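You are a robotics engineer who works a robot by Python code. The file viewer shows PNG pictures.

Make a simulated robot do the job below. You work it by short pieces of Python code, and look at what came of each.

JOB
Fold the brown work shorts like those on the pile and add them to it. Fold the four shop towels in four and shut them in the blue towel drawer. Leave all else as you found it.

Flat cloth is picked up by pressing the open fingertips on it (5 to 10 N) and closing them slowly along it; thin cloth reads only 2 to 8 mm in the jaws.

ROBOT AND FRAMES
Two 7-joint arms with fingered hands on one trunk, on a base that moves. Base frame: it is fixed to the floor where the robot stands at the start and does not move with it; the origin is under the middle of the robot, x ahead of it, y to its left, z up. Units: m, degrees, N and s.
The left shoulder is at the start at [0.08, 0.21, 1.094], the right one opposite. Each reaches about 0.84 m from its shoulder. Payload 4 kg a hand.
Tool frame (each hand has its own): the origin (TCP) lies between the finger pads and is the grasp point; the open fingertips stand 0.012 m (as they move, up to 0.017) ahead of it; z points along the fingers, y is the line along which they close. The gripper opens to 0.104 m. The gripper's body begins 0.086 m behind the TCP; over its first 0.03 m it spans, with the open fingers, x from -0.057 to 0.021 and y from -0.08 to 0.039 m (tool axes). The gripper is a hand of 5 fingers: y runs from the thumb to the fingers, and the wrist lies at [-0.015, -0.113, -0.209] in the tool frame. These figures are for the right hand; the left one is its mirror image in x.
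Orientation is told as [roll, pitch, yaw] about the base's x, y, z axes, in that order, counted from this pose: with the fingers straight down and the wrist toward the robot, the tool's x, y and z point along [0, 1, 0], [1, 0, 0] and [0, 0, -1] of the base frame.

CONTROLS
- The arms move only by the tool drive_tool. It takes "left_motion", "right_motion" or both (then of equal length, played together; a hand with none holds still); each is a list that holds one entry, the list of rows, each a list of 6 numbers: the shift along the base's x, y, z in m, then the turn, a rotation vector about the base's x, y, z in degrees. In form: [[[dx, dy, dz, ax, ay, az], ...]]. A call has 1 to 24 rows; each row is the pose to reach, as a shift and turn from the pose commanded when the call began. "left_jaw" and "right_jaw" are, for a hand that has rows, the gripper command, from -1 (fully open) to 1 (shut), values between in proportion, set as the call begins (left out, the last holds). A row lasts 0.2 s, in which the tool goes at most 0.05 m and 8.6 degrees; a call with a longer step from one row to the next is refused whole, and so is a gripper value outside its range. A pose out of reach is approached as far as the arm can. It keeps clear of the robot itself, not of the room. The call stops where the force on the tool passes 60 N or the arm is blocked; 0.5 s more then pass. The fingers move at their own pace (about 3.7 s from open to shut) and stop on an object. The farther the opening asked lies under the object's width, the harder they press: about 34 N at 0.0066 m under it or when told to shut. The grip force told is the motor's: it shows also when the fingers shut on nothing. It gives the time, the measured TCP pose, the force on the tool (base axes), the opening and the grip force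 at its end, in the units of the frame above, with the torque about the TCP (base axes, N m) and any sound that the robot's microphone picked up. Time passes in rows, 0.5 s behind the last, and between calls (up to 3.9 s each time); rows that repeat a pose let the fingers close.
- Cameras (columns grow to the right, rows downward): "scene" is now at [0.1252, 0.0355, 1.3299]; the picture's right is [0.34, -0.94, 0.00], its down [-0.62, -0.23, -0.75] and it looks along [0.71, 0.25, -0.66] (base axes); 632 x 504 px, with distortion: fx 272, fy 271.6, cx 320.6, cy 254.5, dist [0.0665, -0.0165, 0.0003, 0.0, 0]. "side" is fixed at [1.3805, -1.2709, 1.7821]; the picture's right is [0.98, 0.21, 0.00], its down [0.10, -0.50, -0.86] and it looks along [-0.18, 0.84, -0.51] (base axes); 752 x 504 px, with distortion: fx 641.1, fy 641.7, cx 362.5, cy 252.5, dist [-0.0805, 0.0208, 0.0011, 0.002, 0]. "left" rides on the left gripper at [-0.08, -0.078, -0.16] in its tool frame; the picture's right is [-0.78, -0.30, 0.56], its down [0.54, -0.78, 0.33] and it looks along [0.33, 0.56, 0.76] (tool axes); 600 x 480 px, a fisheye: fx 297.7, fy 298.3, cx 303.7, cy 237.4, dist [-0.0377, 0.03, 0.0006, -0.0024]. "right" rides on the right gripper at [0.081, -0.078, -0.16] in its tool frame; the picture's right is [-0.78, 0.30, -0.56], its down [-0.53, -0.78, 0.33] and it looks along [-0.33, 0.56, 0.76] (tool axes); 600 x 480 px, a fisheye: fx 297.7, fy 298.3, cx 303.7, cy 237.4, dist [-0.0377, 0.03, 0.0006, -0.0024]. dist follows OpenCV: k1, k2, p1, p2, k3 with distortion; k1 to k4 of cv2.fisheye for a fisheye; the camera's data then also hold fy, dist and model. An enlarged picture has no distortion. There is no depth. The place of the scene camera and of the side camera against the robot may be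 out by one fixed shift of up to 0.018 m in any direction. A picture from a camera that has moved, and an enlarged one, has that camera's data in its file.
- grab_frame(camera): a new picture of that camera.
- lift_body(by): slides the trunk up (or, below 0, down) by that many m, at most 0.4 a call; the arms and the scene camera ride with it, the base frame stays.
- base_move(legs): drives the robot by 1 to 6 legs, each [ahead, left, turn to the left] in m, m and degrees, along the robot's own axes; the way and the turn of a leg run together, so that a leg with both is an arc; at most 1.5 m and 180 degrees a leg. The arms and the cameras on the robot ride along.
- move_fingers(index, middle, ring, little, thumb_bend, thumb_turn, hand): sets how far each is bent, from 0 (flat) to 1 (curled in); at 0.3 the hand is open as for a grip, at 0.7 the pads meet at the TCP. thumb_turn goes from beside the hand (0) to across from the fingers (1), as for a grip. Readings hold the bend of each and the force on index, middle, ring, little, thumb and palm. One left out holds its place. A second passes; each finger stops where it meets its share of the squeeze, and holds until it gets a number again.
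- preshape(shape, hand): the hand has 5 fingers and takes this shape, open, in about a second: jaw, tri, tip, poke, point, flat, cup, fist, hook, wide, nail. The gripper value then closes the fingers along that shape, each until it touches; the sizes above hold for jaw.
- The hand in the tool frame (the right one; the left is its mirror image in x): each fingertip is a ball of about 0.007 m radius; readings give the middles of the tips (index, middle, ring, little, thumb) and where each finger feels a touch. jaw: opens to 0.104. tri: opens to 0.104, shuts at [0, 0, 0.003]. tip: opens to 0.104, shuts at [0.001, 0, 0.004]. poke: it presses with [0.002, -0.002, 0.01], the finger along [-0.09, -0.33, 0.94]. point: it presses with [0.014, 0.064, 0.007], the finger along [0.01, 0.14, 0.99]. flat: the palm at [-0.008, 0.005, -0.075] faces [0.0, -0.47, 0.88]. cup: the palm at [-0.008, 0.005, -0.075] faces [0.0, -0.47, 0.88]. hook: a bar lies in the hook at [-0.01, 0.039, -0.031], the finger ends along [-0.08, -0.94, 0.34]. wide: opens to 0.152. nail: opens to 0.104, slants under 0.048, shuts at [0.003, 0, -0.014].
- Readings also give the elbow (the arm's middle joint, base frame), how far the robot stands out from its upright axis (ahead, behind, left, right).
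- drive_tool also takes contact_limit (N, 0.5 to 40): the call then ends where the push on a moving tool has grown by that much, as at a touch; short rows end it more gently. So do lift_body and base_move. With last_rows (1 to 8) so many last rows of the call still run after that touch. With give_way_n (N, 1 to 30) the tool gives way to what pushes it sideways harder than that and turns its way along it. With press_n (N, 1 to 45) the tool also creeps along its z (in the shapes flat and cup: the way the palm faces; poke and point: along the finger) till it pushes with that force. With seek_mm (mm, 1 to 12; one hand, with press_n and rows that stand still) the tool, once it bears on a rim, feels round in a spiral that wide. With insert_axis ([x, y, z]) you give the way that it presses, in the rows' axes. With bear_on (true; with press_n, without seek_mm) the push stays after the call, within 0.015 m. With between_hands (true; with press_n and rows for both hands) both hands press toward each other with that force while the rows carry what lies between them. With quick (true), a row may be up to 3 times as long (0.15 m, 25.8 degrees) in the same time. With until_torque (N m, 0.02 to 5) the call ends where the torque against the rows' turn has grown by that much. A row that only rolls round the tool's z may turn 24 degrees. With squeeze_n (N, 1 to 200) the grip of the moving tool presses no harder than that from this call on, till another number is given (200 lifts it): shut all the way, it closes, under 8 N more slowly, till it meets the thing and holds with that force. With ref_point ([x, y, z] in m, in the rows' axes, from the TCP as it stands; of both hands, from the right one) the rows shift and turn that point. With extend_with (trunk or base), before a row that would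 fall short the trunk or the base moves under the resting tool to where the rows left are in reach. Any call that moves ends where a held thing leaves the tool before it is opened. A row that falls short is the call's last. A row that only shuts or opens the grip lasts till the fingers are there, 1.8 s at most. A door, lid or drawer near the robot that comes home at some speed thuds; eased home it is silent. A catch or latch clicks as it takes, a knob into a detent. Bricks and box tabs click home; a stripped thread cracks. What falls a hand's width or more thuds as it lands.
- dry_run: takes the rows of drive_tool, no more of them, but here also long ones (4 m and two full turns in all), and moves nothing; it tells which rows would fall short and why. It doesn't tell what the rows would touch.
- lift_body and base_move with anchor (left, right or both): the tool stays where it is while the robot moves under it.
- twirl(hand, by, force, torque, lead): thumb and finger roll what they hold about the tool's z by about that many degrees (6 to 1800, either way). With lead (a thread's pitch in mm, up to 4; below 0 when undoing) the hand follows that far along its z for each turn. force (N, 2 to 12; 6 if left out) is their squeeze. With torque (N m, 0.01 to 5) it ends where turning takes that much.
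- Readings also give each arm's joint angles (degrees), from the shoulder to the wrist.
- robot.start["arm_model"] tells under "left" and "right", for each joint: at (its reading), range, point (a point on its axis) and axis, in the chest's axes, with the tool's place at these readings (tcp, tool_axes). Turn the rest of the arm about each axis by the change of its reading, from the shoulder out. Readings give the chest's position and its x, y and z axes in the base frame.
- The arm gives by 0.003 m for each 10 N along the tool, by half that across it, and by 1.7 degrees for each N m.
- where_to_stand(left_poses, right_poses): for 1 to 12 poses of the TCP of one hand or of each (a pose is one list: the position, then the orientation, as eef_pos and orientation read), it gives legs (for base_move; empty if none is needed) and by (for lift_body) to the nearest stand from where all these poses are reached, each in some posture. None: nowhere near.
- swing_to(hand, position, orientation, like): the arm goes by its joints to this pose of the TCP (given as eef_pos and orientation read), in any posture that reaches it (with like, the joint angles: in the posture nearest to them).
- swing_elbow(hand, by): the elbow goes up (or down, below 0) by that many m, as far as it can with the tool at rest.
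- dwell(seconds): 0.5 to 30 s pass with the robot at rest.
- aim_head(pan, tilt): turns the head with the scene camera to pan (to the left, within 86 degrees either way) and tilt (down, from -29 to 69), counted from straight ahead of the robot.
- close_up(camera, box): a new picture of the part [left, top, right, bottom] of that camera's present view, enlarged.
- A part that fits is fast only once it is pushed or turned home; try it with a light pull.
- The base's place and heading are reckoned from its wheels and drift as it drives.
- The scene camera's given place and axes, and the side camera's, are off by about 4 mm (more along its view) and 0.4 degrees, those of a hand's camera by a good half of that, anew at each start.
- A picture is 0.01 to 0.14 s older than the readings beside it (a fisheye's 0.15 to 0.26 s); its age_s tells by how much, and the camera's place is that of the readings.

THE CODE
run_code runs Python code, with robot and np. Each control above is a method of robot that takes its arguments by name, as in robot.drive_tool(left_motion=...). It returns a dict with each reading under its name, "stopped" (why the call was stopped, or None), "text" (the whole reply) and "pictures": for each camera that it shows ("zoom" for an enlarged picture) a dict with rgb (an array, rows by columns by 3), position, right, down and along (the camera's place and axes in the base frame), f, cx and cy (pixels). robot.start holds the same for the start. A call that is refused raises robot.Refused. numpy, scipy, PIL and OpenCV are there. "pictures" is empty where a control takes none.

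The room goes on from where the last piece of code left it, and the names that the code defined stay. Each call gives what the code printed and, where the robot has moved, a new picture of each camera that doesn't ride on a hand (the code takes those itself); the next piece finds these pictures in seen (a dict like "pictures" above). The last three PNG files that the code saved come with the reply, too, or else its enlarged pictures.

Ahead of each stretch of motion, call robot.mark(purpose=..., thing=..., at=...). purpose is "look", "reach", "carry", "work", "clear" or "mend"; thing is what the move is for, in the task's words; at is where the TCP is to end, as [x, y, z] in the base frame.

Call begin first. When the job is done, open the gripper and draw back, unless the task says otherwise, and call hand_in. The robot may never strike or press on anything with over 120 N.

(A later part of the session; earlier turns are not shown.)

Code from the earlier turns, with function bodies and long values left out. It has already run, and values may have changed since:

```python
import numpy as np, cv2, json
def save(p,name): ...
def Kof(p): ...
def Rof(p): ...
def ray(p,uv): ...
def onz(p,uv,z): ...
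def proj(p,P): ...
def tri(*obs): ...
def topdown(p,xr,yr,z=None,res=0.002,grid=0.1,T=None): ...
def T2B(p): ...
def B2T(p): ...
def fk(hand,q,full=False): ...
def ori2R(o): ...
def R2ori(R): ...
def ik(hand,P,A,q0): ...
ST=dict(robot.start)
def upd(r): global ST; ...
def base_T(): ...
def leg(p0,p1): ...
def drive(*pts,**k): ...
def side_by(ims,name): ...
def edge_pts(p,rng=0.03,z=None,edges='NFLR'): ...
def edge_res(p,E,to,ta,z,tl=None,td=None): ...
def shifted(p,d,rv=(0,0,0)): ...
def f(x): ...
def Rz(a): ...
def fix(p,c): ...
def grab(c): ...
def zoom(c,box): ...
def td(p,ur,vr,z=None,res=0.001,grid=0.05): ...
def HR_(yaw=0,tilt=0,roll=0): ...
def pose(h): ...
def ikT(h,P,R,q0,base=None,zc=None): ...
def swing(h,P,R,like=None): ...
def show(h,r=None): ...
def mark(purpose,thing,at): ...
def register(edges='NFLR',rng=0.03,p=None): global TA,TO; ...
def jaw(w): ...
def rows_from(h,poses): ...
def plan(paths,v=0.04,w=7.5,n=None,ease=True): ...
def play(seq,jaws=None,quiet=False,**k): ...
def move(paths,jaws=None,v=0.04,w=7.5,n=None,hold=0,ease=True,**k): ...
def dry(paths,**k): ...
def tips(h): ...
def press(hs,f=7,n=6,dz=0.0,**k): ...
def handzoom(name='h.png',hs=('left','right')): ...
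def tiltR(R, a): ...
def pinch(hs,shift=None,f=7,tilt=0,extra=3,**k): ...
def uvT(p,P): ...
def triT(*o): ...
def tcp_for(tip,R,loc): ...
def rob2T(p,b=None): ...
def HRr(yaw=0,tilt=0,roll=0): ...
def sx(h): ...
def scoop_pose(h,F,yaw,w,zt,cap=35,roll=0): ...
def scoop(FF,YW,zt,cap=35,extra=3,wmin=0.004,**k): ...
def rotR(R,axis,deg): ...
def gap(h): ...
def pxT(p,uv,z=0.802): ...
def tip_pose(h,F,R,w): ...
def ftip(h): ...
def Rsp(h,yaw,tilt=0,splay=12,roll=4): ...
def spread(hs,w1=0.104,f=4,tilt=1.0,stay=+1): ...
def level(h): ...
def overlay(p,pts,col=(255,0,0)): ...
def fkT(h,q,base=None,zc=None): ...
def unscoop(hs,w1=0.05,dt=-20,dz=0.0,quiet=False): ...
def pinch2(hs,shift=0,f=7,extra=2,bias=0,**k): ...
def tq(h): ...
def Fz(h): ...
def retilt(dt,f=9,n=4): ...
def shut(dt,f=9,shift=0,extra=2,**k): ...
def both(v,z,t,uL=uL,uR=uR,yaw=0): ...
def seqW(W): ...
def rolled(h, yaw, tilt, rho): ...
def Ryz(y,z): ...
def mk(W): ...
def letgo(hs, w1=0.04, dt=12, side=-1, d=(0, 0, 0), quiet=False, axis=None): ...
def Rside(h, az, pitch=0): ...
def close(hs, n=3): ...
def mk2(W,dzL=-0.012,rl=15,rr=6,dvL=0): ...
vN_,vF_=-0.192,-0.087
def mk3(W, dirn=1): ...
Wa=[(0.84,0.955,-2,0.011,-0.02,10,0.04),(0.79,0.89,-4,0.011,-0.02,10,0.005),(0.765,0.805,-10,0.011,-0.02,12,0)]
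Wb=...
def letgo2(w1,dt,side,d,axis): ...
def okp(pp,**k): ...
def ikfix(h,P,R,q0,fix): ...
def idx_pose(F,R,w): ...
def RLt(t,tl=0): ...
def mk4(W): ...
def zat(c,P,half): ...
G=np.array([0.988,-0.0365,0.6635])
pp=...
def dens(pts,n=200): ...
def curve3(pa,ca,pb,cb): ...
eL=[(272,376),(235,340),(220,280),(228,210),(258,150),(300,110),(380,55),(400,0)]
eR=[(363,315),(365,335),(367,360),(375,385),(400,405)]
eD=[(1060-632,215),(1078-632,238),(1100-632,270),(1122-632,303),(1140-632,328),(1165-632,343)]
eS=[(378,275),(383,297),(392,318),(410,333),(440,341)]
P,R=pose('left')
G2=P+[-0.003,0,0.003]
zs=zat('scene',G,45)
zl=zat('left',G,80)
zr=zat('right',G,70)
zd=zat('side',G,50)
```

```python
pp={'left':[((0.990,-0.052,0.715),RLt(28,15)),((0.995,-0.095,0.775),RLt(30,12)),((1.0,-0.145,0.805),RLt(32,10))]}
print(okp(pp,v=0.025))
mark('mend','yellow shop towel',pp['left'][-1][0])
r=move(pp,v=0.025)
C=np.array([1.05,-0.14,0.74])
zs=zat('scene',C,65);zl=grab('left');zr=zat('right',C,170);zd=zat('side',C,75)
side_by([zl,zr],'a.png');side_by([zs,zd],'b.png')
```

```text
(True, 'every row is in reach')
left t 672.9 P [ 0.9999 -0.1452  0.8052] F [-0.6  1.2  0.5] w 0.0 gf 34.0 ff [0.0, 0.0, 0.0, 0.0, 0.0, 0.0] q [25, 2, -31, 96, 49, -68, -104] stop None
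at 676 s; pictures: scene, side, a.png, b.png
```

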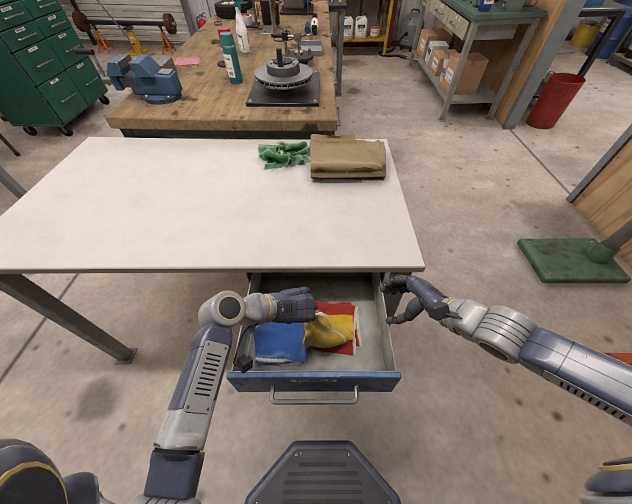

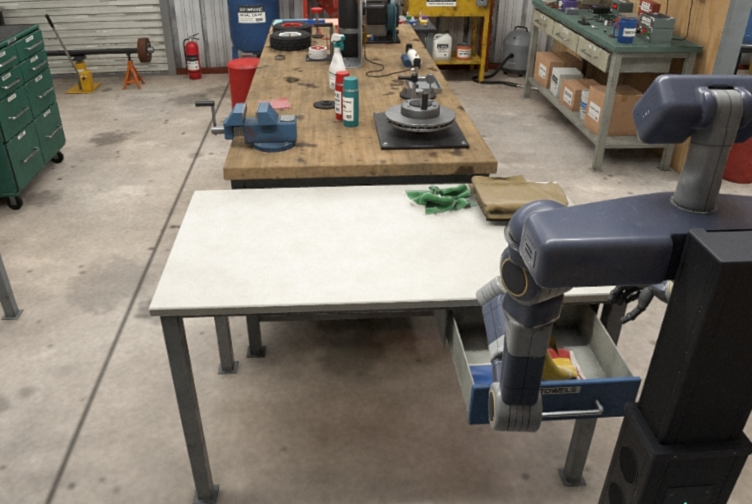

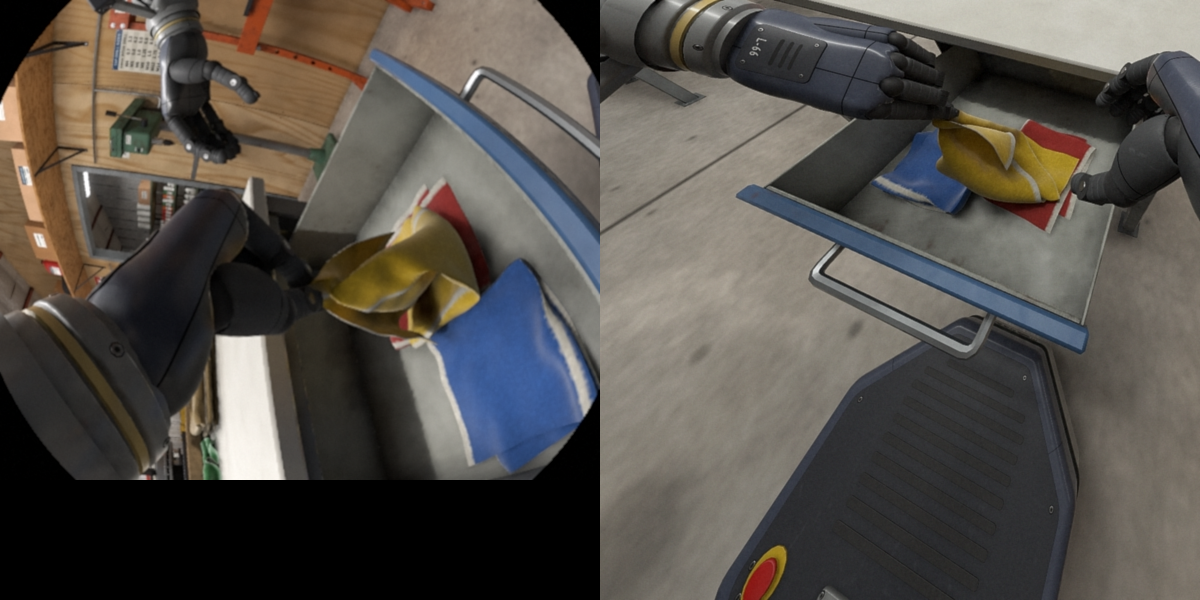

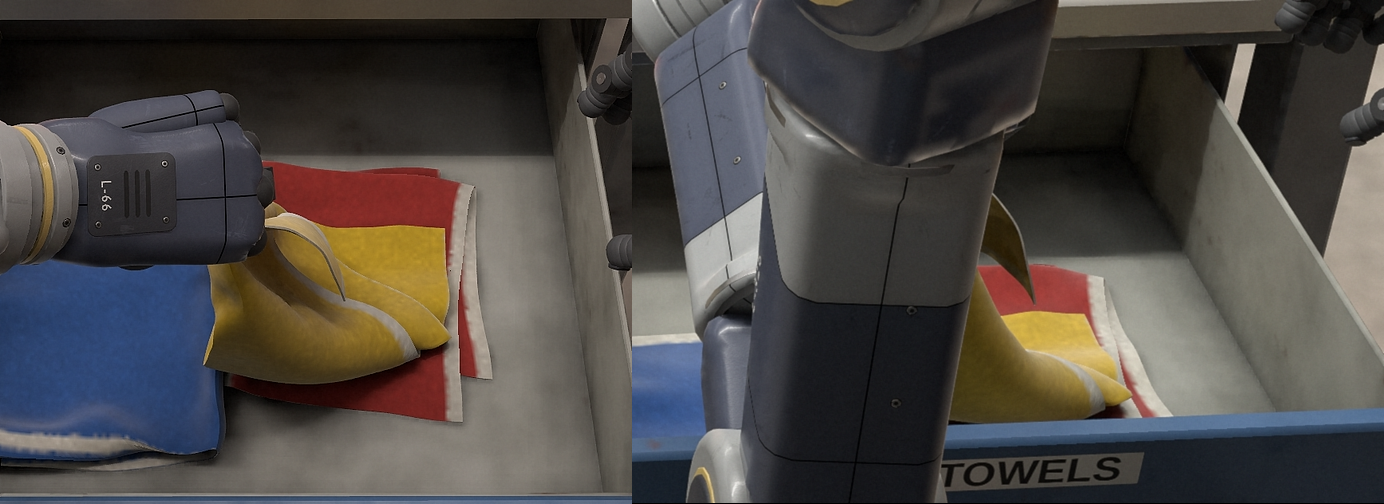

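```python
print(Wa);print(Wb);print(vN_,vF_)
pp={'left':[((1.005,-0.14,0.90),HR_(-75,5)@np.eye(3)),((0.99,-0.125,1.02),HR_(-45,0)),((0.95,-0.10,1.17),HR_(-10,5))],
    'right':[((1.19,-0.17,0.88),rolled('right',0,8,35)),((1.18,-0.19,0.91),rolled('right',0,8,38)),((1.17,-0.20,0.94),rolled('right',0,8,40))]}
print(okp(pp,v=0.035))
q=np.array(ST['left_joint angles'])
for P,R in pp['left']:
    o=ikT('left',P,R,q);q=o[0];print(o)
```

```text
[(0.84, 0.955, -2, 0.011, -0.02, 10, 0.04), (0.79, 0.89, -4, 0.011, -0.02, 10, 0.005), (0.765, 0.805, -10, 0.011, -0.02, 12, 0)]
[(0.82, 0.792, -14, 0.01, -0.018, 14, 0), (0.865, 0.768, -16, 0.006, -0.016, 16, 0), (0.905, 0.718, -18, 0.0, -0.012, 18, 0), (0.938, 0.672, -20, -0.006, -0.006, 20, 0), (0.96, 0.647, -20, -0.01, 0.0, 20, 0)]
-0.192 -0.087
(True, 'every row is in reach')
(array([ 13.,  28., -28.,  94.,  48., -92., -47.]), np.float64(0.0), np.float64(0.0), array([ 0.79, -0.4 ,  0.94]))
(array([   6.,   43.,  -23.,  105.,   34., -106.,   -7.]), np.float64(0.0), np.float64(0.0), array([ 0.8 , -0.33,  0.98]))
(array([  20.,   79.,  -42.,  103.,   47., -113.,   42.]), np.float64(0.0), np.float64(0.0), array([ 0.71, -0.25,  1.14]))
at 676 s; pictures: scene, side
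```

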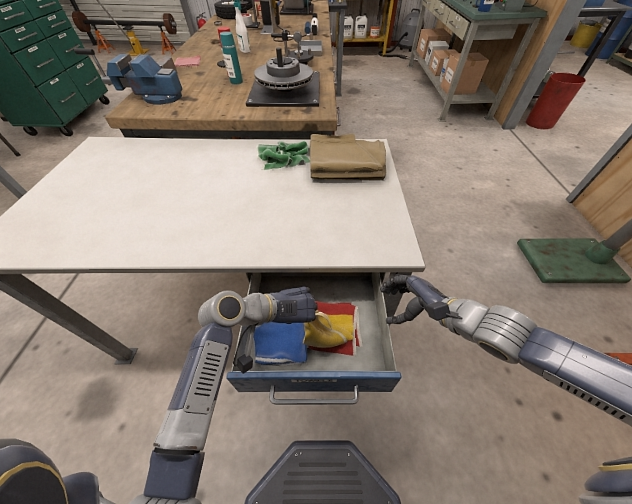

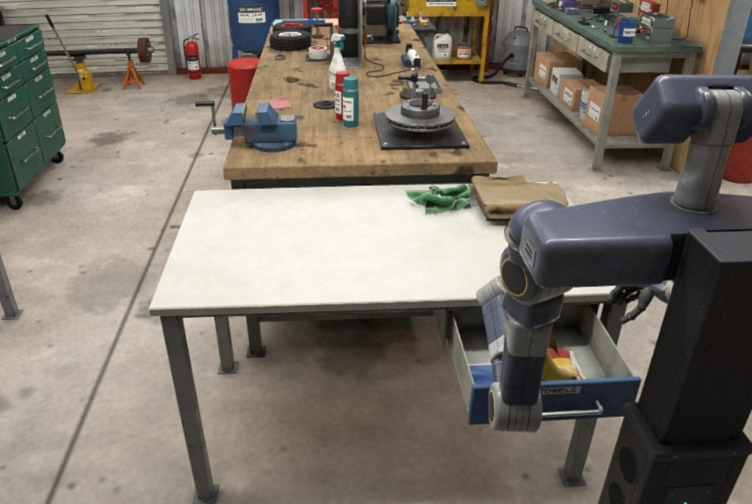

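```python
pp={'left':[((1.005,-0.135,0.90),RLt(20,10)),((0.995,-0.12,1.02),HR_(-55,12)),((0.96,-0.10,1.165),HR_(-20,20))],
    'right':[((1.19,-0.17,0.88),rolled('right',0,8,35)),((1.18,-0.19,0.91),rolled('right',0,8,38)),((1.17,-0.20,0.94),rolled('right',0,8,40))]}
ok=okp(pp,v=0.035);print(ok)
if ok[0]:
    mark('mend','yellow shop towel',pp['left'][-1][0])
    r=move(pp,v=0.035)
    C=np.array([0.96,-0.10,1.0])
    zs=zat('scene',C,110);zl=grab('left');zr=grab('right');zd=zat('side',C,110)
    side_by([zl,zr],'a.png');side_by([zs,zd],'b.png')
```

```text
(True, 'every row is in reach')
left t 679.5 P [ 0.9596 -0.0995  1.1647] F [-1.4  1.4 -1.5] w 0.0 gf 34.0 ff [0.1, 0.0, 0.0, 0.0, 0.0, 0.1] q [8, 58, -23, 116, 24, -109, 17] stop None
right t 679.5 P [ 1.1699 -0.1998  0.9403] F [ 0.4 -1.1 -0.1] w 0.059 gf 0.0 ff [0.0, 0.0, 0.1, 0.0, 0.0, 0.0] q [90, 71, -121, 126, 37, -21, 71] stop None
at 682 s; pictures: scene, side, a.png, b.png
```

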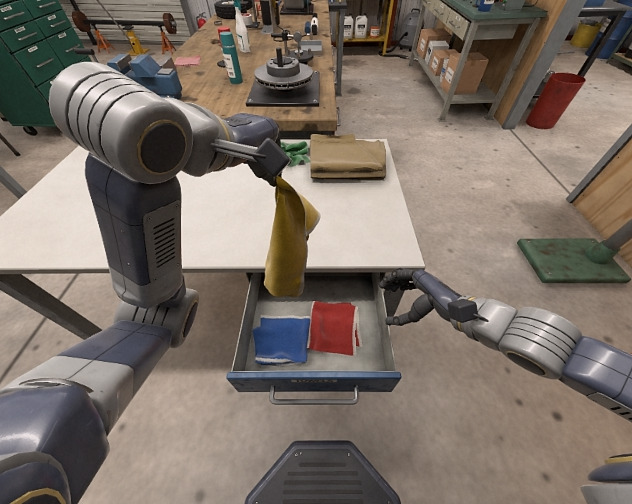

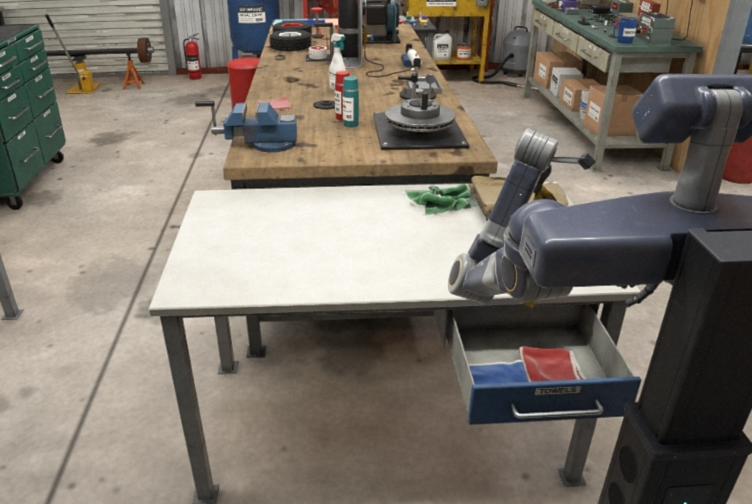

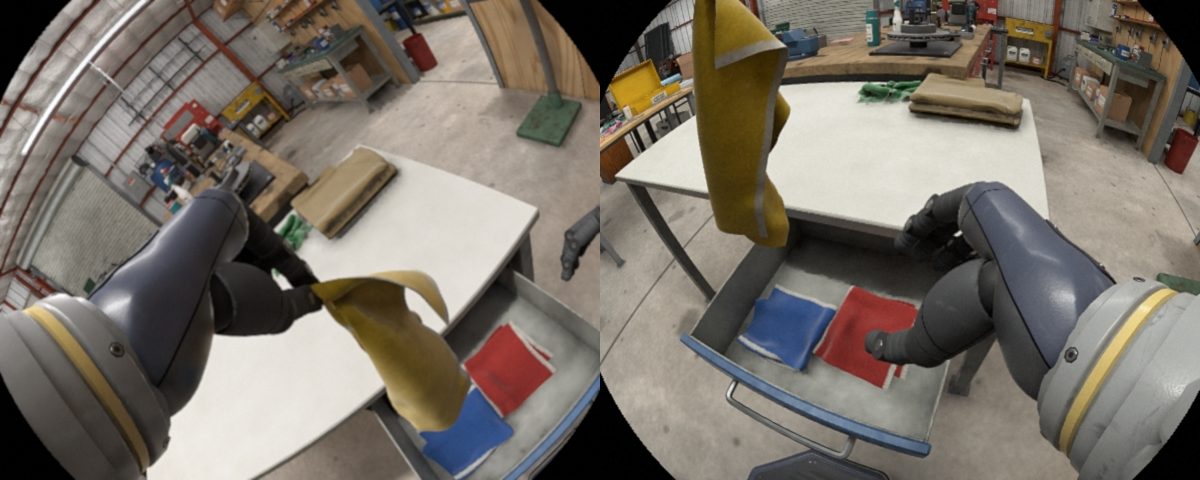

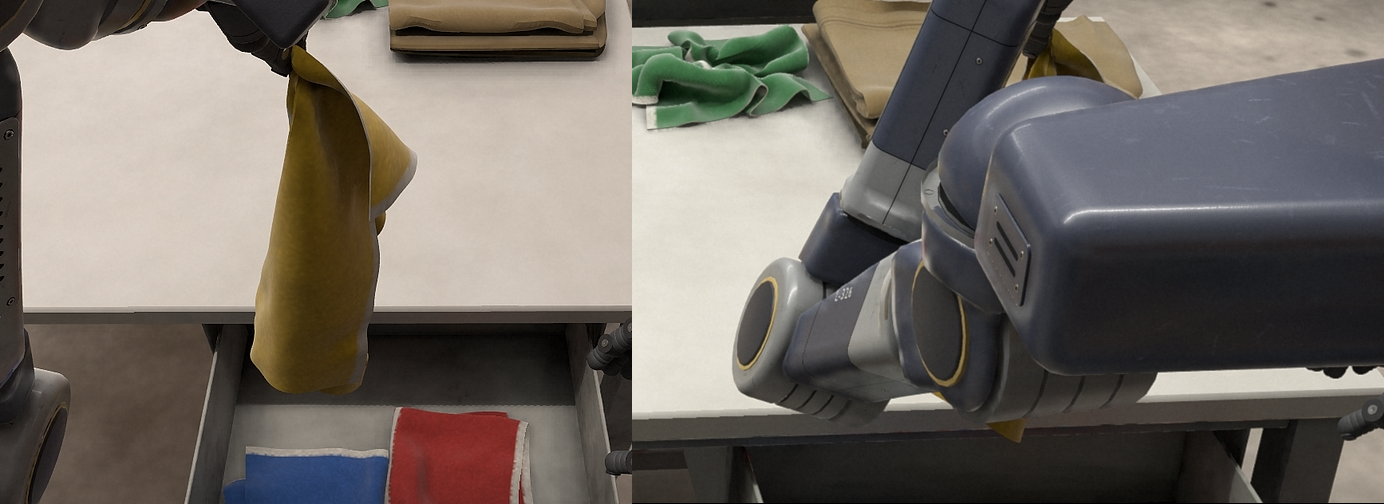

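```python
C=np.array([0.96,-0.10,0.90])
zs=zat('scene',C,50);zr=zat('right',C,90);zl=zat('left',C,70);zd=zat('side',C,60)
side_by([zl,zr],'a.png');side_by([zs,zd],'b.png')
zr2=zoom('right',[20,0,320,260]);save(zr2,'c.png');print(ST['t'])
```

```text
679.5
at 682 s; pictures: a.png, b.png, c.png
```

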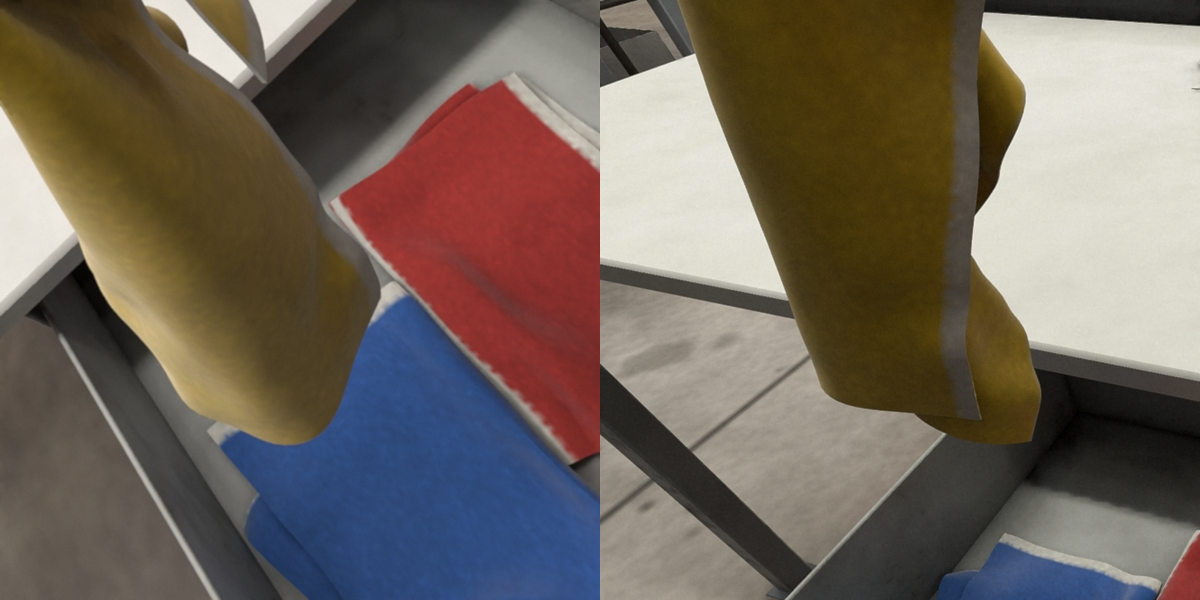

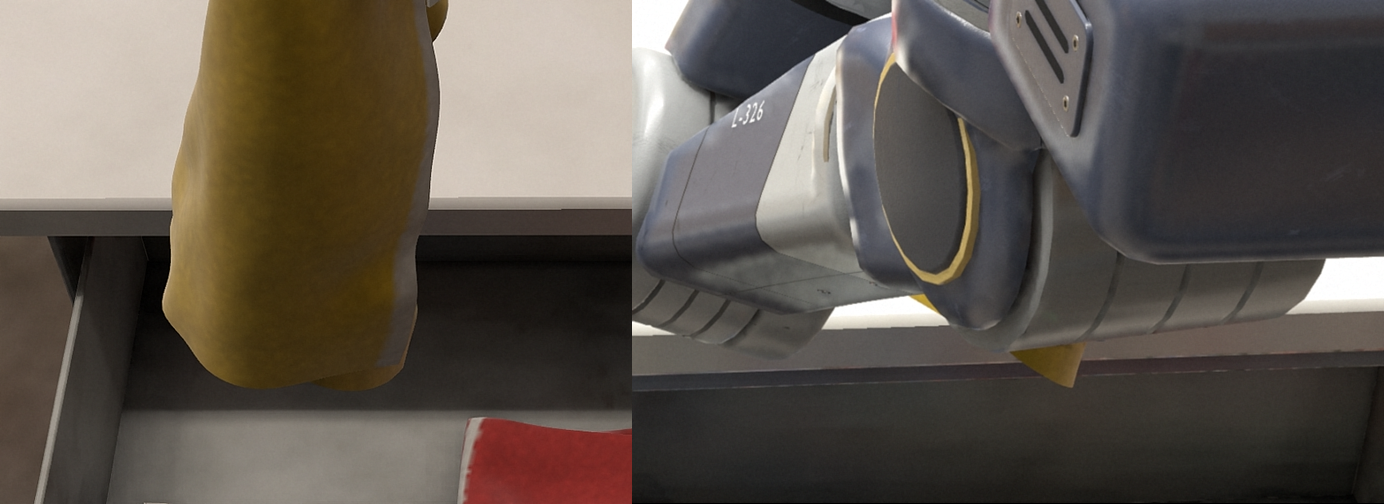

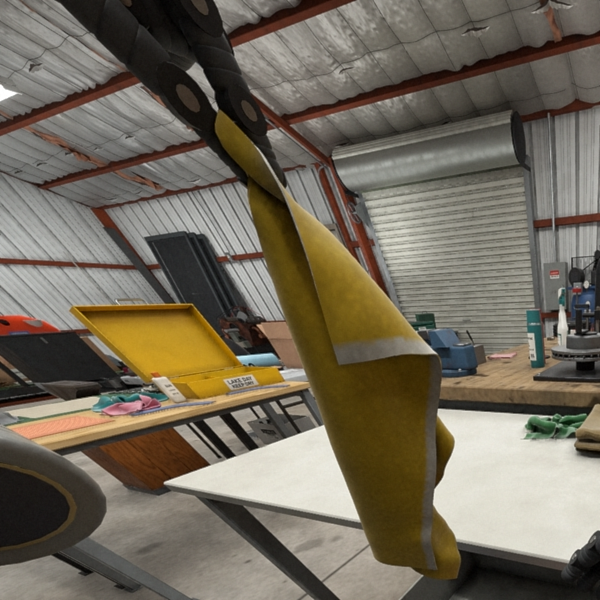

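```python
C=np.array([0.985,-0.10,0.865])
zs=zat('scene',C,28);zr=zat('right',C,52);zl=zat('left',C,50);zd=zat('side',C,40)
side_by([zl,zr],'a.png');side_by([zs,zd],'b.png')
for z in (zl,zr,zs,zd): print(np.round(B2T(np.array(z['position'])),3))
```

```text
[ 0.992 -0.247  1.288]
[ 1.21  -0.301  1.102]
[ 1.038 -0.476  1.431]
[ 0.483 -1.399  1.782]
at 682 s; pictures: a.png, b.png
```

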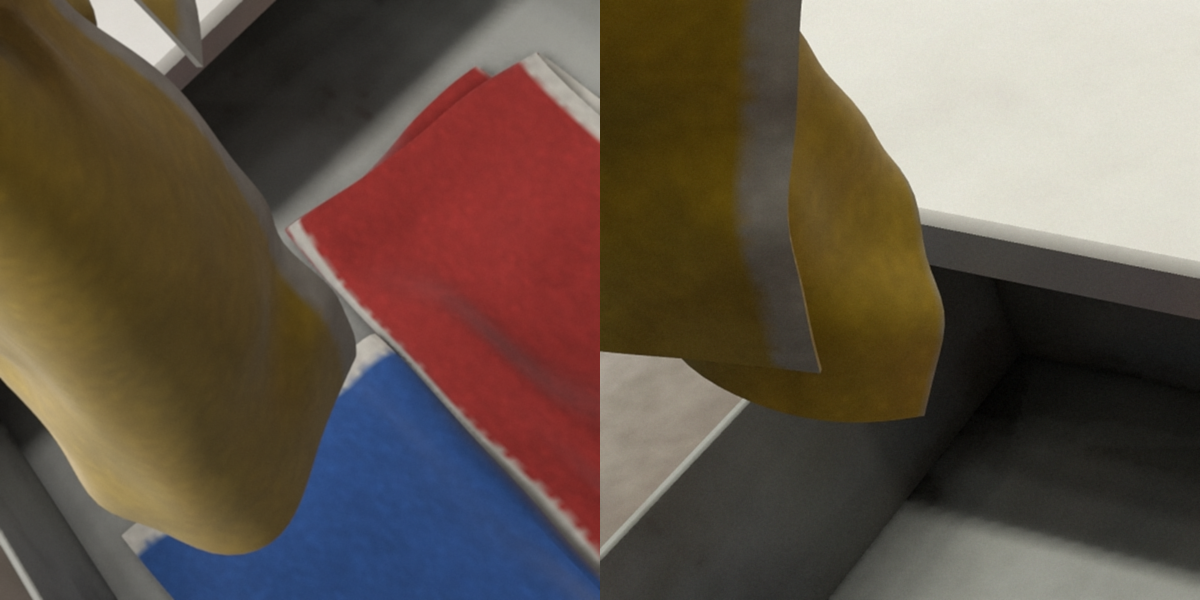

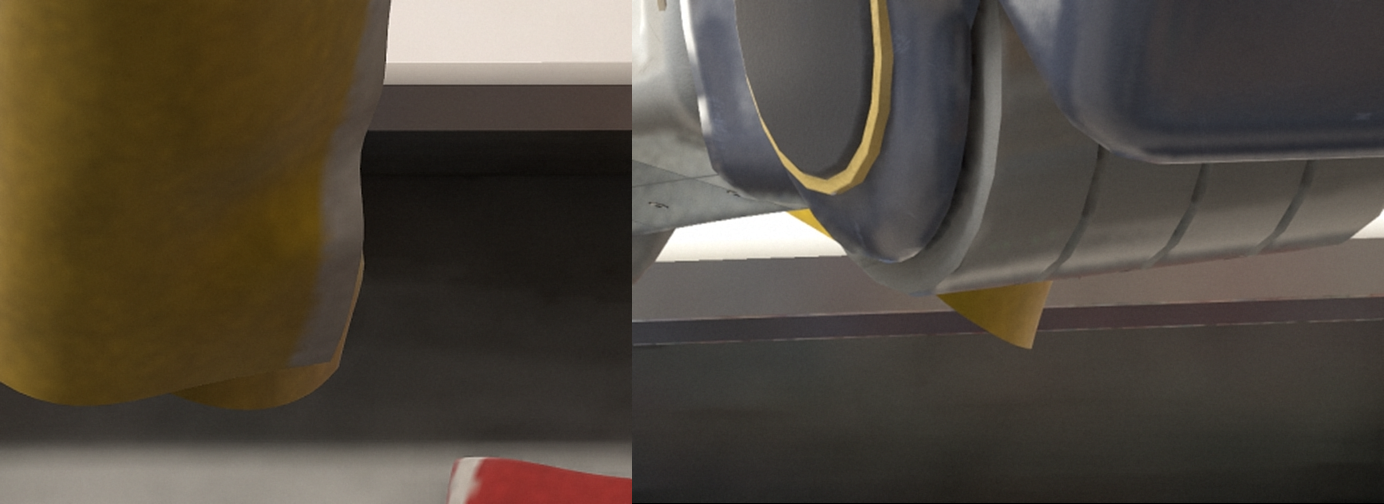

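```python
print('hem corner',triT((zr,(221,372)),(zs,(332,361)),(zl,(355,355))))
print('hem corner',triT((zr,(221,372)),(zs,(332,361))))
print('plain corner',triT((zr,(325,415)),(zd,(1032-632,348))))
print('plain corner',triT((zr,(325,415)),(zs,(342,360))))
print('hem edge bottom');curve3(zr,[(221,372),(160,366),(90,358),(0,352)],zs,[(332,361),(290,367),(230,378),(170,392),(120,403),(70,405),(30,397),(0,380)])
print('hem edge up');curve3(zr,[(210,310),(190,225),(197,120),(200,20)],zs,[(332,361),(350,310),(363,262),(360,170),(383,90),(390,0)])
print('plain bottom');curve3(zr,[(325,415),(270,421),(200,418),(140,396),(85,361)],zs,[(342,360),(328,385),(300,401),(255,409),(210,404),(175,394)])
print('plain bottom');curve3(zr,[(325,415),(270,421),(200,418),(140,396),(85,361)],zd,[(400,348),(370,336),(335,315),(305,294),(196,238),(155,210)])
print('plain up');curve3(zr,[(325,415),(335,365),(344,318)],zd,[(400,348),(407,320),(418,282),(425,250)])
```

```text
hem corner (array([ 0.9888, -0.1393,  0.8823]), array([0.0008, 0.0026, 0.0024]))
hem corner (array([ 0.9903, -0.1392,  0.8834]), array([0.0014, 0.0014]))
plain corner (array([ 0.988 , -0.1179,  0.8457]), array([0.001, 0.001]))
plain corner (array([ 0.9893, -0.1173,  0.847 ]), array([0.0021, 0.0021]))
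hem edge bottom
(221, 372) [281. 369.] [ 0.9786 -0.1319  0.8713] 0.0
(160, 366) [222. 380.] [ 0.9668 -0.1368  0.8748] 0.0
(90, 358) [167. 393.] [ 0.9565 -0.144   0.8816] 0.0
(0, 352) [ 74. 405.] [ 0.9381 -0.1495  0.8847] 0.0007
hem edge up
(210, 310) [347. 319.] [ 0.9945 -0.1387  0.9014] 0.0001
(190, 225) [363. 247.] [ 0.9988 -0.1367  0.9244] 0.0001
(197, 120) [367. 144.] [ 1.0002 -0.1251  0.9427] 0.0
(200, 20) [386.  56.] [ 1.0045 -0.1179  0.9619] 0.0001
plain bottom
(325, 415) [331. 379.] [ 0.987  -0.1175  0.8435] 0.0
(270, 421) [291. 403.] [ 0.9788 -0.1265  0.8484] 0.0
(200, 418) [257. 409.] [ 0.9728 -0.1374  0.8612] 0.0015
(140, 396) [257. 409.] [ 0.9751 -0.1492  0.8813] 0.0013
(85, 361) [268. 407.] [ 0.9797 -0.1597  0.9021] 0.0
plain bottom
(325, 415) [400. 348.] [ 0.988  -0.1179  0.8457] 0.001
(270, 421) [400. 348.] [ 0.9833 -0.1296  0.8542] 0.0009
(200, 418) [396. 346.] [ 0.9769 -0.1416  0.8647] 0.0
(140, 396) [362. 331.] [ 0.966  -0.1446  0.8722] 0.0
(85, 361) [323. 307.] [ 0.9545 -0.1442  0.8803] 0.0
plain up
(325, 415) [400. 348.] [ 0.988  -0.1179  0.8457] 0.001
(335, 365) [412. 303.] [ 0.9911 -0.1115  0.8571] 0.0
(344, 318) [424. 253.] [ 0.9945 -0.1058  0.8692] 0.0
at 682 s; pictures: none, as the robot has not moved
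```

```python
C=np.array([1.0,-0.13,1.07])
zs=zat('scene',C,50);zr=zat('right',C,80);zl=zat('left',C,100)
side_by([zl,zr],'a.png');side_by([zs],'b.png')
```

```text
at 682 s; pictures: a.png, b.png
```

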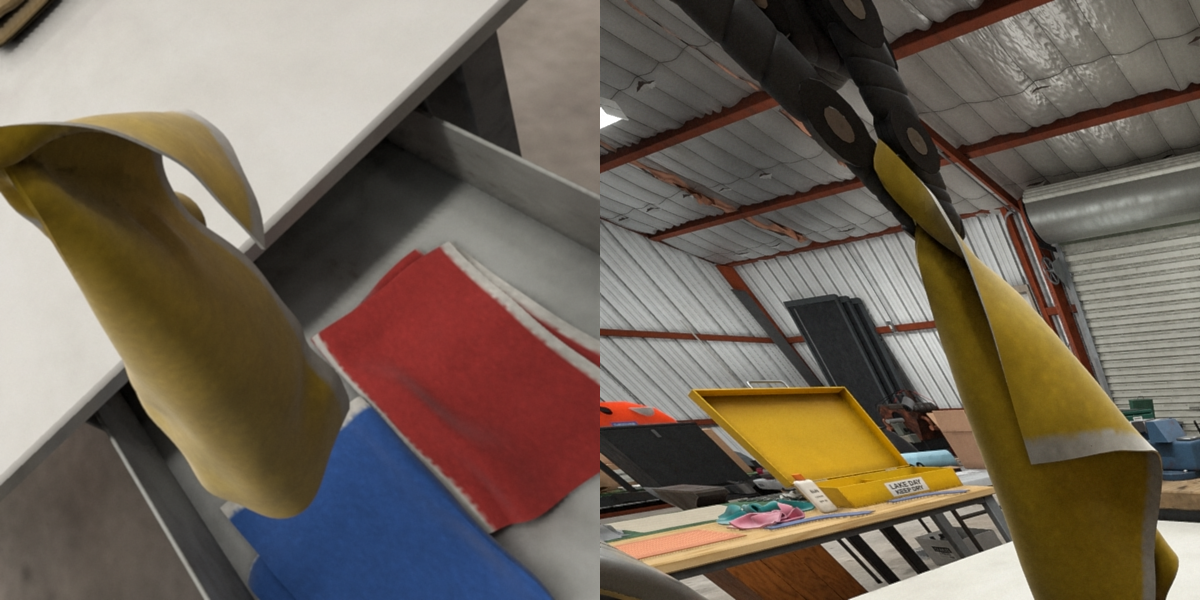

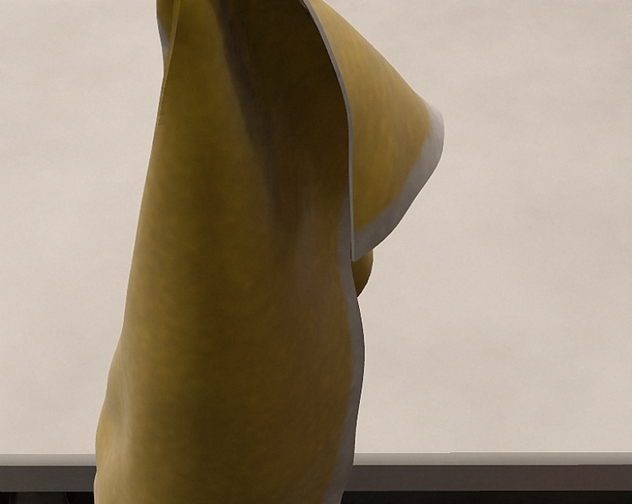

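```python
print('corner',triT((zr,(431,464)),(zs,(354,261)),(zl,(263,250))))
print('top edge');curve3(zr,[(420,430),(405,380),(388,320),(366,255)],zs,[(354,261),(351,200),(350,140),(344,90),(325,40),(303,0)])
print('hem');curve3(zr,[(460,460),(495,454),(525,450),(556,450)],zs,[(354,261),(380,245),(410,205),(437,165),(444,135),(441,112)])
print('hem');curve3(zr,[(460,460),(495,454),(525,450),(556,450)],zl,[(263,250),(261,215),(245,175),(228,140),(205,118),(185,110)])
print('body hem');curve3(zr,[(560,480),(558,530),(553,590)],zl,[(162,155),(168,185),(185,215),(215,235),(250,258),(290,310)])
```

```text
corner (array([ 1.0086, -0.1448,  1.0782]), array([0.0012, 0.0039, 0.003 ]))
top edge
(420, 430) [353. 242.] [ 1.0108 -0.144   1.0897] 0.0
(405, 380) [351. 186.] [ 1.0108 -0.1391  1.1061] 0.0
(388, 320) [348. 124.] [ 1.0107 -0.1335  1.1235] 0.0
(366, 255) [331.  55.] [ 1.0068 -0.1262  1.1409] 0.0
hem
(460, 460) [374. 248.] [ 1.016  -0.1347  1.0774] 0.0
(495, 454) [406. 210.] [ 1.0249 -0.1199  1.0781] 0.0
(525, 450) [430. 175.] [ 1.0318 -0.1052  1.078 ] 0.0001
(556, 450) [444. 133.] [ 1.0357 -0.0845  1.0757] 0.0
hem
(460, 460) [258. 208.] [ 1.0171 -0.1357  1.0775] 0.0
(495, 454) [241. 166.] [ 1.0253 -0.1203  1.0781] 0.0
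(525, 450) [221. 133.] [ 1.0313 -0.1046  1.078 ] 0.0
(556, 450) [185. 110.] [ 1.0318 -0.081   1.0747] 0.001
body hem
(560, 480) [162. 155.] [ 1.0146 -0.0705  1.055 ] 0.0053
(558, 530) [168. 184.] [ 1.0041 -0.0694  1.0269] 0.0001
(553, 590) [234. 247.] [ 1.0042 -0.0966  0.9927] 0.0
at 682 s; pictures: none, as the robot has not moved
```

```python
B=(0.93,-0.40,90)
ql=np.array(ST['left_joint angles']);qr=np.array(ST['right_joint angles'])
for P in [(0.93,0.20,1.10),(0.90,0.17,1.10),(0.95,0.14,1.10)]:
  for yaw,t,rho in [(40,20,0),(40,20,20),(45,10,20),(50,20,30)]:
    print(P,yaw,t,rho,ikT('left',P,rolled('left',yaw,t,rho) if rho else HR_(yaw,t),ql,base=B))
for P in [(0.985,0.21,1.03),(0.955,0.18,1.03)]:
  for az,p in [(120,0),(120,20),(130,0),(130,20),(140,20)]:
    print(P,az,p,ikT('right',P,Rside('right',az,p),qr,base=B))
```

```text
(0.93, 0.2, 1.1) 40 20 0 (array([ -22.,   69.,  -34.,   63.,  -26., -113.,   67.]), np.float64(0.0), np.float64(0.0), array([ 0.81, -0.06,  1.09]))
(0.93, 0.2, 1.1) 40 20 20 (array([ -13.,   59.,  -38.,   83.,  -21., -104.,   76.]), np.float64(0.0), np.float64(0.0), array([ 0.76, -0.08,  1.05]))
(0.93, 0.2, 1.1) 45 10 20 (array([ -15.,   63.,  -33.,   78.,  -15., -110.,   80.]), np.float64(0.0), np.float64(0.0), array([ 0.78, -0.07,  1.06]))
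(0.93, 0.2, 1.1) 50 20 30 (array([ -14.,   56.,  -39.,   85.,  -27., -104.,   88.]), np.float64(0.0), np.float64(0.0), array([ 0.77, -0.08,  1.03]))
(0.9, 0.17, 1.1) 40 20 0 (array([ -28.,   59.,  -19.,   76.,  -44., -113.,   54.]), np.float64(0.0), np.float64(0.0), array([ 0.83, -0.1 ,  1.04]))
(0.9, 0.17, 1.1) 40 20 20 (array([  -9.,   55.,  -38.,   94.,  -22., -109.,   72.]), np.float64(0.0), np.float64(0.0), array([ 0.75, -0.09,  1.03]))
(0.9, 0.17, 1.1) 45 10 20 (array([ -16.,   57.,  -26.,   89.,  -23., -113.,   71.]), np.float64(0.0), np.float64(0.0), array([ 0.78, -0.09,  1.03]))
(0.9, 0.17, 1.1) 50 20 30 (array([ -10.,   51.,  -39.,   95.,  -29., -108.,   83.]), np.float64(0.0), np.float64(0.0), array([ 0.75, -0.1 ,  1.01]))
(0.95, 0.14, 1.1) 40 20 0 (array([ -41.,   60.,   -9.,   73.,  -55., -113.,   54.]), np.float64(0.0), np.float64(0.0), array([ 0.88, -0.13,  1.04]))
(0.95, 0.14, 1.1) 40 20 20 (array([ -20.,   55.,  -36.,   92.,  -28., -113.,   75.]), np.float64(0.0), np.float64(0.0), array([ 0.79, -0.1 ,  1.03]))
(0.95, 0.14, 1.1) 45 10 20 (array([ -33.,   55.,  -13.,   87.,  -38., -113.,   69.]), np.float64(0.0), np.float64(0.0), array([ 0.84, -0.12,  1.03]))
(0.95, 0.14, 1.1) 50 20 30 (array([ -19.,   53.,  -40.,   93.,  -32., -113.,   87.]), np.float64(0.0), np.float64(0.0), array([ 0.78, -0.1 ,  1.02]))
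(0.985, 0.21, 1.03) 120 0 (array([ 105.,  -21., -119.,   93.,  -75.,  -22.,  143.]), np.float64(0.0), np.float64(0.0), array([ 1.04, -0.31,  0.93]))
(0.985, 0.21, 1.03) 120 20 (array([ 27.,  51., -84.,  99., -19., -79., 154.]), np.float64(0.0), np.float64(0.0), array([ 1.26, -0.12,  1.02]))
(0.985, 0.21, 1.03) 130 0 (array([ 40.,  33., -85.,  95., -50., -46., 170.]), np.float64(0.0), np.float64(0.0), array([ 1.26, -0.21,  0.96]))
(0.985, 0.21, 1.03) 130 20 (array([ 35.,  46., -82., 102., -17., -64., 143.]), np.float64(0.0), np.float64(0.0), array([ 1.28, -0.16,  1.  ]))
(0.985, 0.21, 1.03) 140 20 (array([ 41.,  43., -79., 102.,  -7., -49., 129.]), np.float64(0.0), np.float64(0.0), array([ 1.29, -0.18,  0.99]))
(0.955, 0.18, 1.03) 120 0 (array([ 105.,  -15., -131.,   95.,  -79.,  -34.,  153.]), np.float64(0.0), np.float64(0.0), array([ 1.08, -0.32,  0.92]))
(0.955, 0.18, 1.03) 120 20 (array([ 105.,  -26., -128.,  101.,  -55.,  -48.,  107.]), np.float64(0.0), np.float64(0.0), array([ 1.02, -0.31,  0.94]))
(0.955, 0.18, 1.03) 130 0 (array([ 88., -32., -91.,  99.,  -1.,  -9.,  59.]), np.float64(0.0), np.float64(0.0), array([ 0.98, -0.35,  0.96]))
(0.955, 0.18, 1.03) 130 20 (array([ 31.,  45., -84., 105., -21., -71., 146.]), np.float64(0.0), np.float64(0.0), array([ 1.27, -0.15,  1.  ]))
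(0.955, 0.18, 1.03) 140 20 (array([ 39.,  41., -82., 106., -13., -55., 132.]), np.float64(0.0), np.float64(0.0), array([ 1.28, -0.18,  0.98]))
at 682 s; pictures: none, as the robot has not moved
```

```python
mark('mend','yellow shop towel',(0.85,0.10,1.165))
r=drive((0.93,-0.40,90));register()
pp={'left':[((0.875,0.15,1.15),rolled('left',15,20,6)),((0.895,0.19,1.105),rolled('left',45,20,12))],
    'right':[((1.07,0.03,0.99),Ryz((0.3,1,0),(-0.8,0.25,-0.55))),((1.06,0.09,1.025),Rside('right',140,15))]}
ok=okp(pp,v=0.035);print(ok);show('left');show('right')
```

```text
base [[0.196, 0.104, 0.106]] [ 0.927  -0.3963 90.0942] None
reg [-0.0004 -0.0025] 0.10955406589764016 {'N': 28, 'F': 19, 'L': 20, 'R': 31} 0.0008462654248924117
reg [-0.0003  0.0001] -0.014774853679644156 {'N': 29, 'F': 17, 'L': 21, 'R': 30} 0.000857500270351863
(True, 'every row is in reach')
left t 684.6 P [0.8524 0.1004 1.1646] F [-0.9  1.3 -0.8] w 0.0 gf 34.0 ff [0.0, 0.0, 0.0, 0.0, 0.0, 0.0] q [8, 58, -23, 116, 24, -109, 17] stop None
right t 684.6 P [1.0623 0.0002 0.9404] F [-1.4 -1.  -2.2] w 0.059 gf 0.0 ff [0.0, 0.0, 0.0, 0.1, 0.0, 0.0] q [90, 71, -121, 126, 37, -21, 71] stop None
at 686 s; pictures: scene, side
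```

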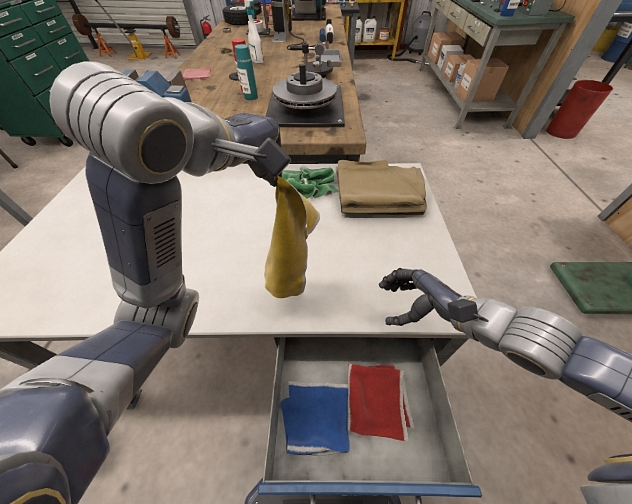

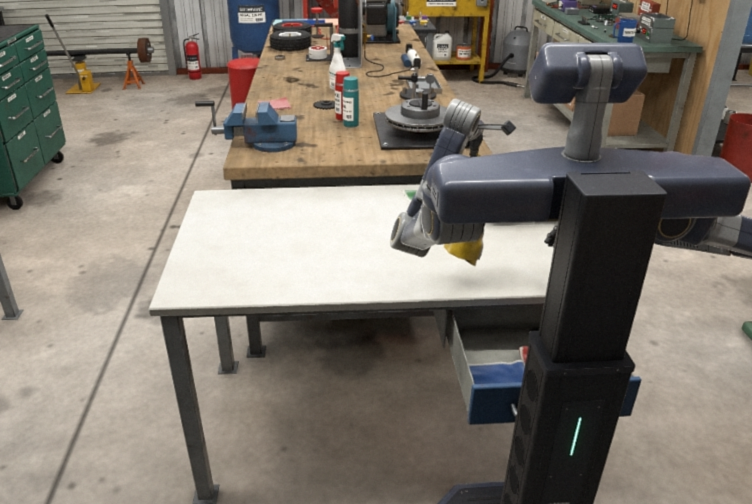

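```python
pp={'left':[((0.875,0.15,1.15),rolled('left',15,20,6)),((0.895,0.19,1.108),rolled('left',45,20,10))],
    'right':[((1.055,0.055,1.0),Ryz((0.3,1,0),(-0.8,0.25,-0.55))),((1.025,0.125,1.05),Rside('right',132,15))]}
ok=okp(pp,v=0.035);print(ok)
if ok[0]:
    mark('reach','yellow shop towel',pp['right'][-1][0])
    r=move(pp,{'right':0.04},v=0.035)
```

```text
(True, 'every row is in reach')
left t 692.3 P [0.8951 0.1897 1.1079] F [-0.9  0.8  0.2] w 0.0 gf 33.7 ff [0.1, 0.0, 0.0, 0.1, 0.0, 0.0] q [-15, 63, -36, 79, -26, -115, 70] stop None
right t 692.3 P [1.0247 0.1259 1.0492] F [-2.6 -3.6 -2.3] w 0.0398 gf 0.2 ff [0.0, 0.0, 0.0, 0.1, 0.0, 0.1] q [76, 4, -94, 122, -19, -47, 101] stop None
at 693 s; pictures: scene, side
```

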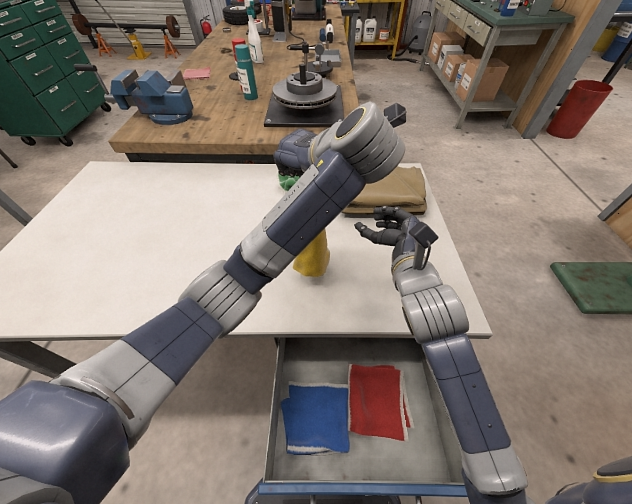

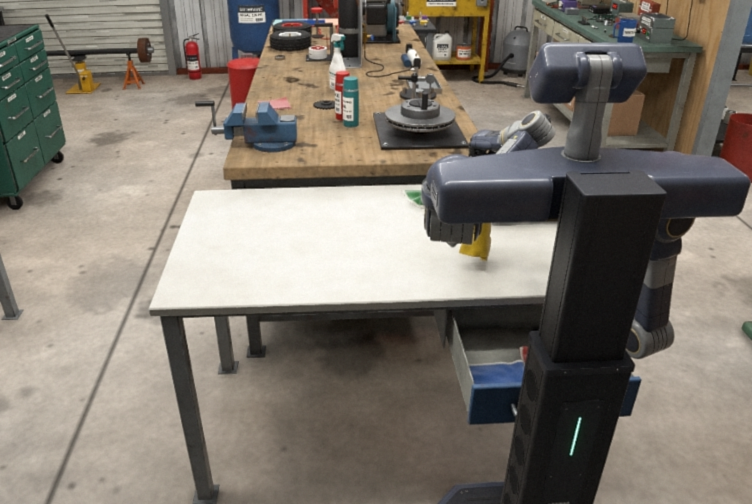

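```python
C=np.array([0.95,0.205,1.03])
zs=zat('scene',C,45);zr=zat('right',C,110);zl=zat('left',C,110);zd=zat('side',C,55)
side_by([zl,zr],'a.png');side_by([zs,zd],'b.png')
```

```text
at 694 s; pictures: a.png, b.png
```

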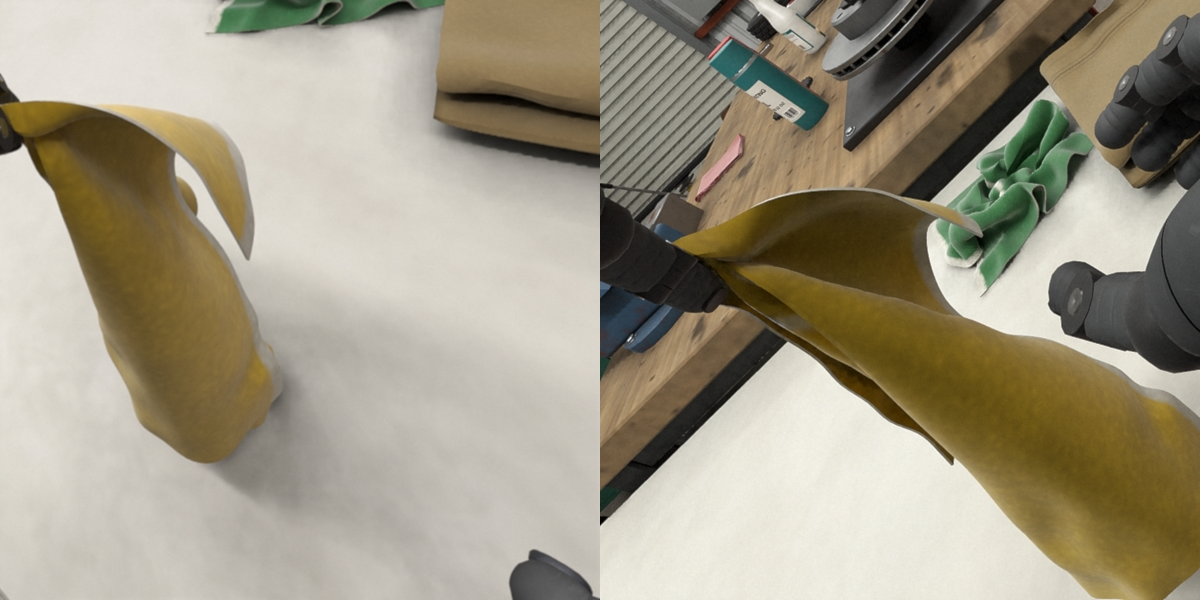

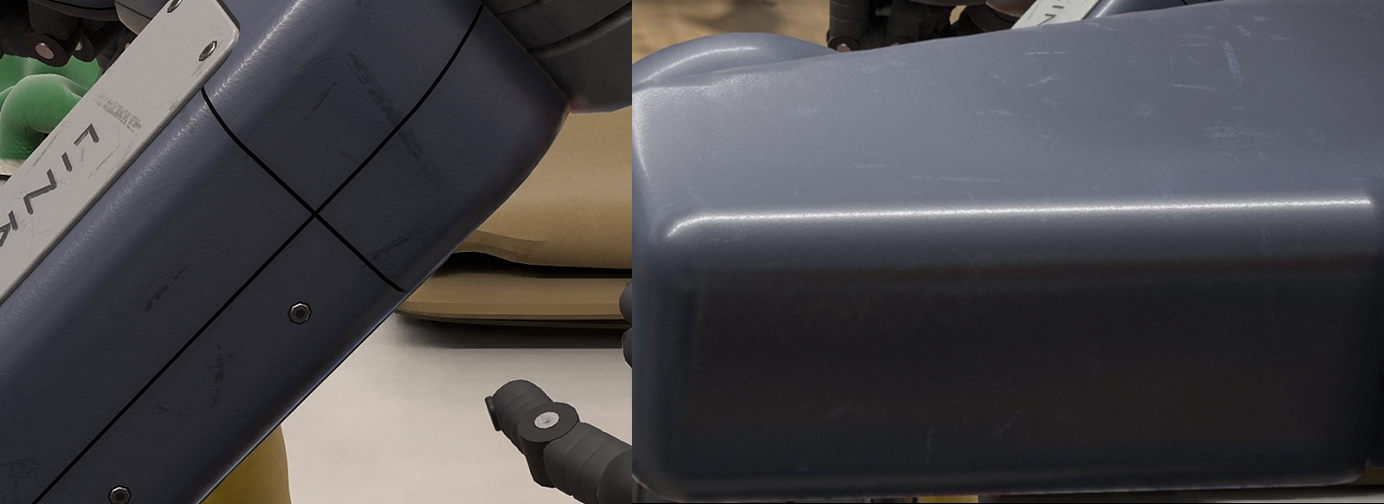

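```python
K,e=triT((zr,(383,235)),(zl,(249,260)));print(K,e)
print('top edge');curve3(zr,[(350,218),(310,201),(260,189),(200,191)],zl,[(249,260),(228,222),(200,178),(170,146),(130,120),(90,106),(50,100)])
print('hem');curve3(zl,[(253,215),(243,165),(225,135)],zr,[(383,235),(375,223),(360,213),(335,204),(305,199)])
print(np.round(ST['right_elbow'],3) if 'right_elbow' in ST else [k for k in ST if 'elbow' in k])
```

```text
[0.9675 0.1959 1.0333] [0.0004 0.0004]
top edge
(350, 218) [236. 236.] [0.9655 0.1972 1.0494] 0.0
(310, 201) [214. 200.] [0.9605 0.2011 1.0656] 0.0
(260, 189) [180. 157.] [0.9515 0.2058 1.0822] 0.0001
(200, 191) [129. 120.] [0.9375 0.2068 1.0982] 0.0001
hem
(253, 215) [378. 228.] [0.9617 0.2156 1.0259] 0.0
(243, 165) [351. 210.] [0.9549 0.2319 1.0337] 0.0
(225, 135) [323. 202.] [0.9479 0.2385 1.0435] 0.0
[ 1.764 -0.051  0.914]
at 694 s; pictures: none, as the robot has not moved
```

```python
Rr=Rside('right',128,10);G=np.array([0.959,0.2155,1.052])
pp={'right':[(G-Rr[:,2]*0.05,Rr),(G,Rr)]}
ok=okp(pp,v=0.03);print(ok)
if ok[0]:
    mark('reach','yellow shop towel',G)
    r=move(pp,v=0.03)
    zr=zat('right',G,110);zl=zat('left',G,110);side_by([zl,zr],'a.png')
```

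```text
(True, 'every row is in reach')
right t 695.5 P [0.9595 0.2151 1.0532] F [-1.4 -2.7 -2.6] w 0.0398 gf 0.1 ff [0.1, 0.0, 0.0, 0.0, 0.0, 0.0] q [22, 31, -64, 100, -34, -56, 141] stop None
at 696 s; pictures: scene, side, a.png
```

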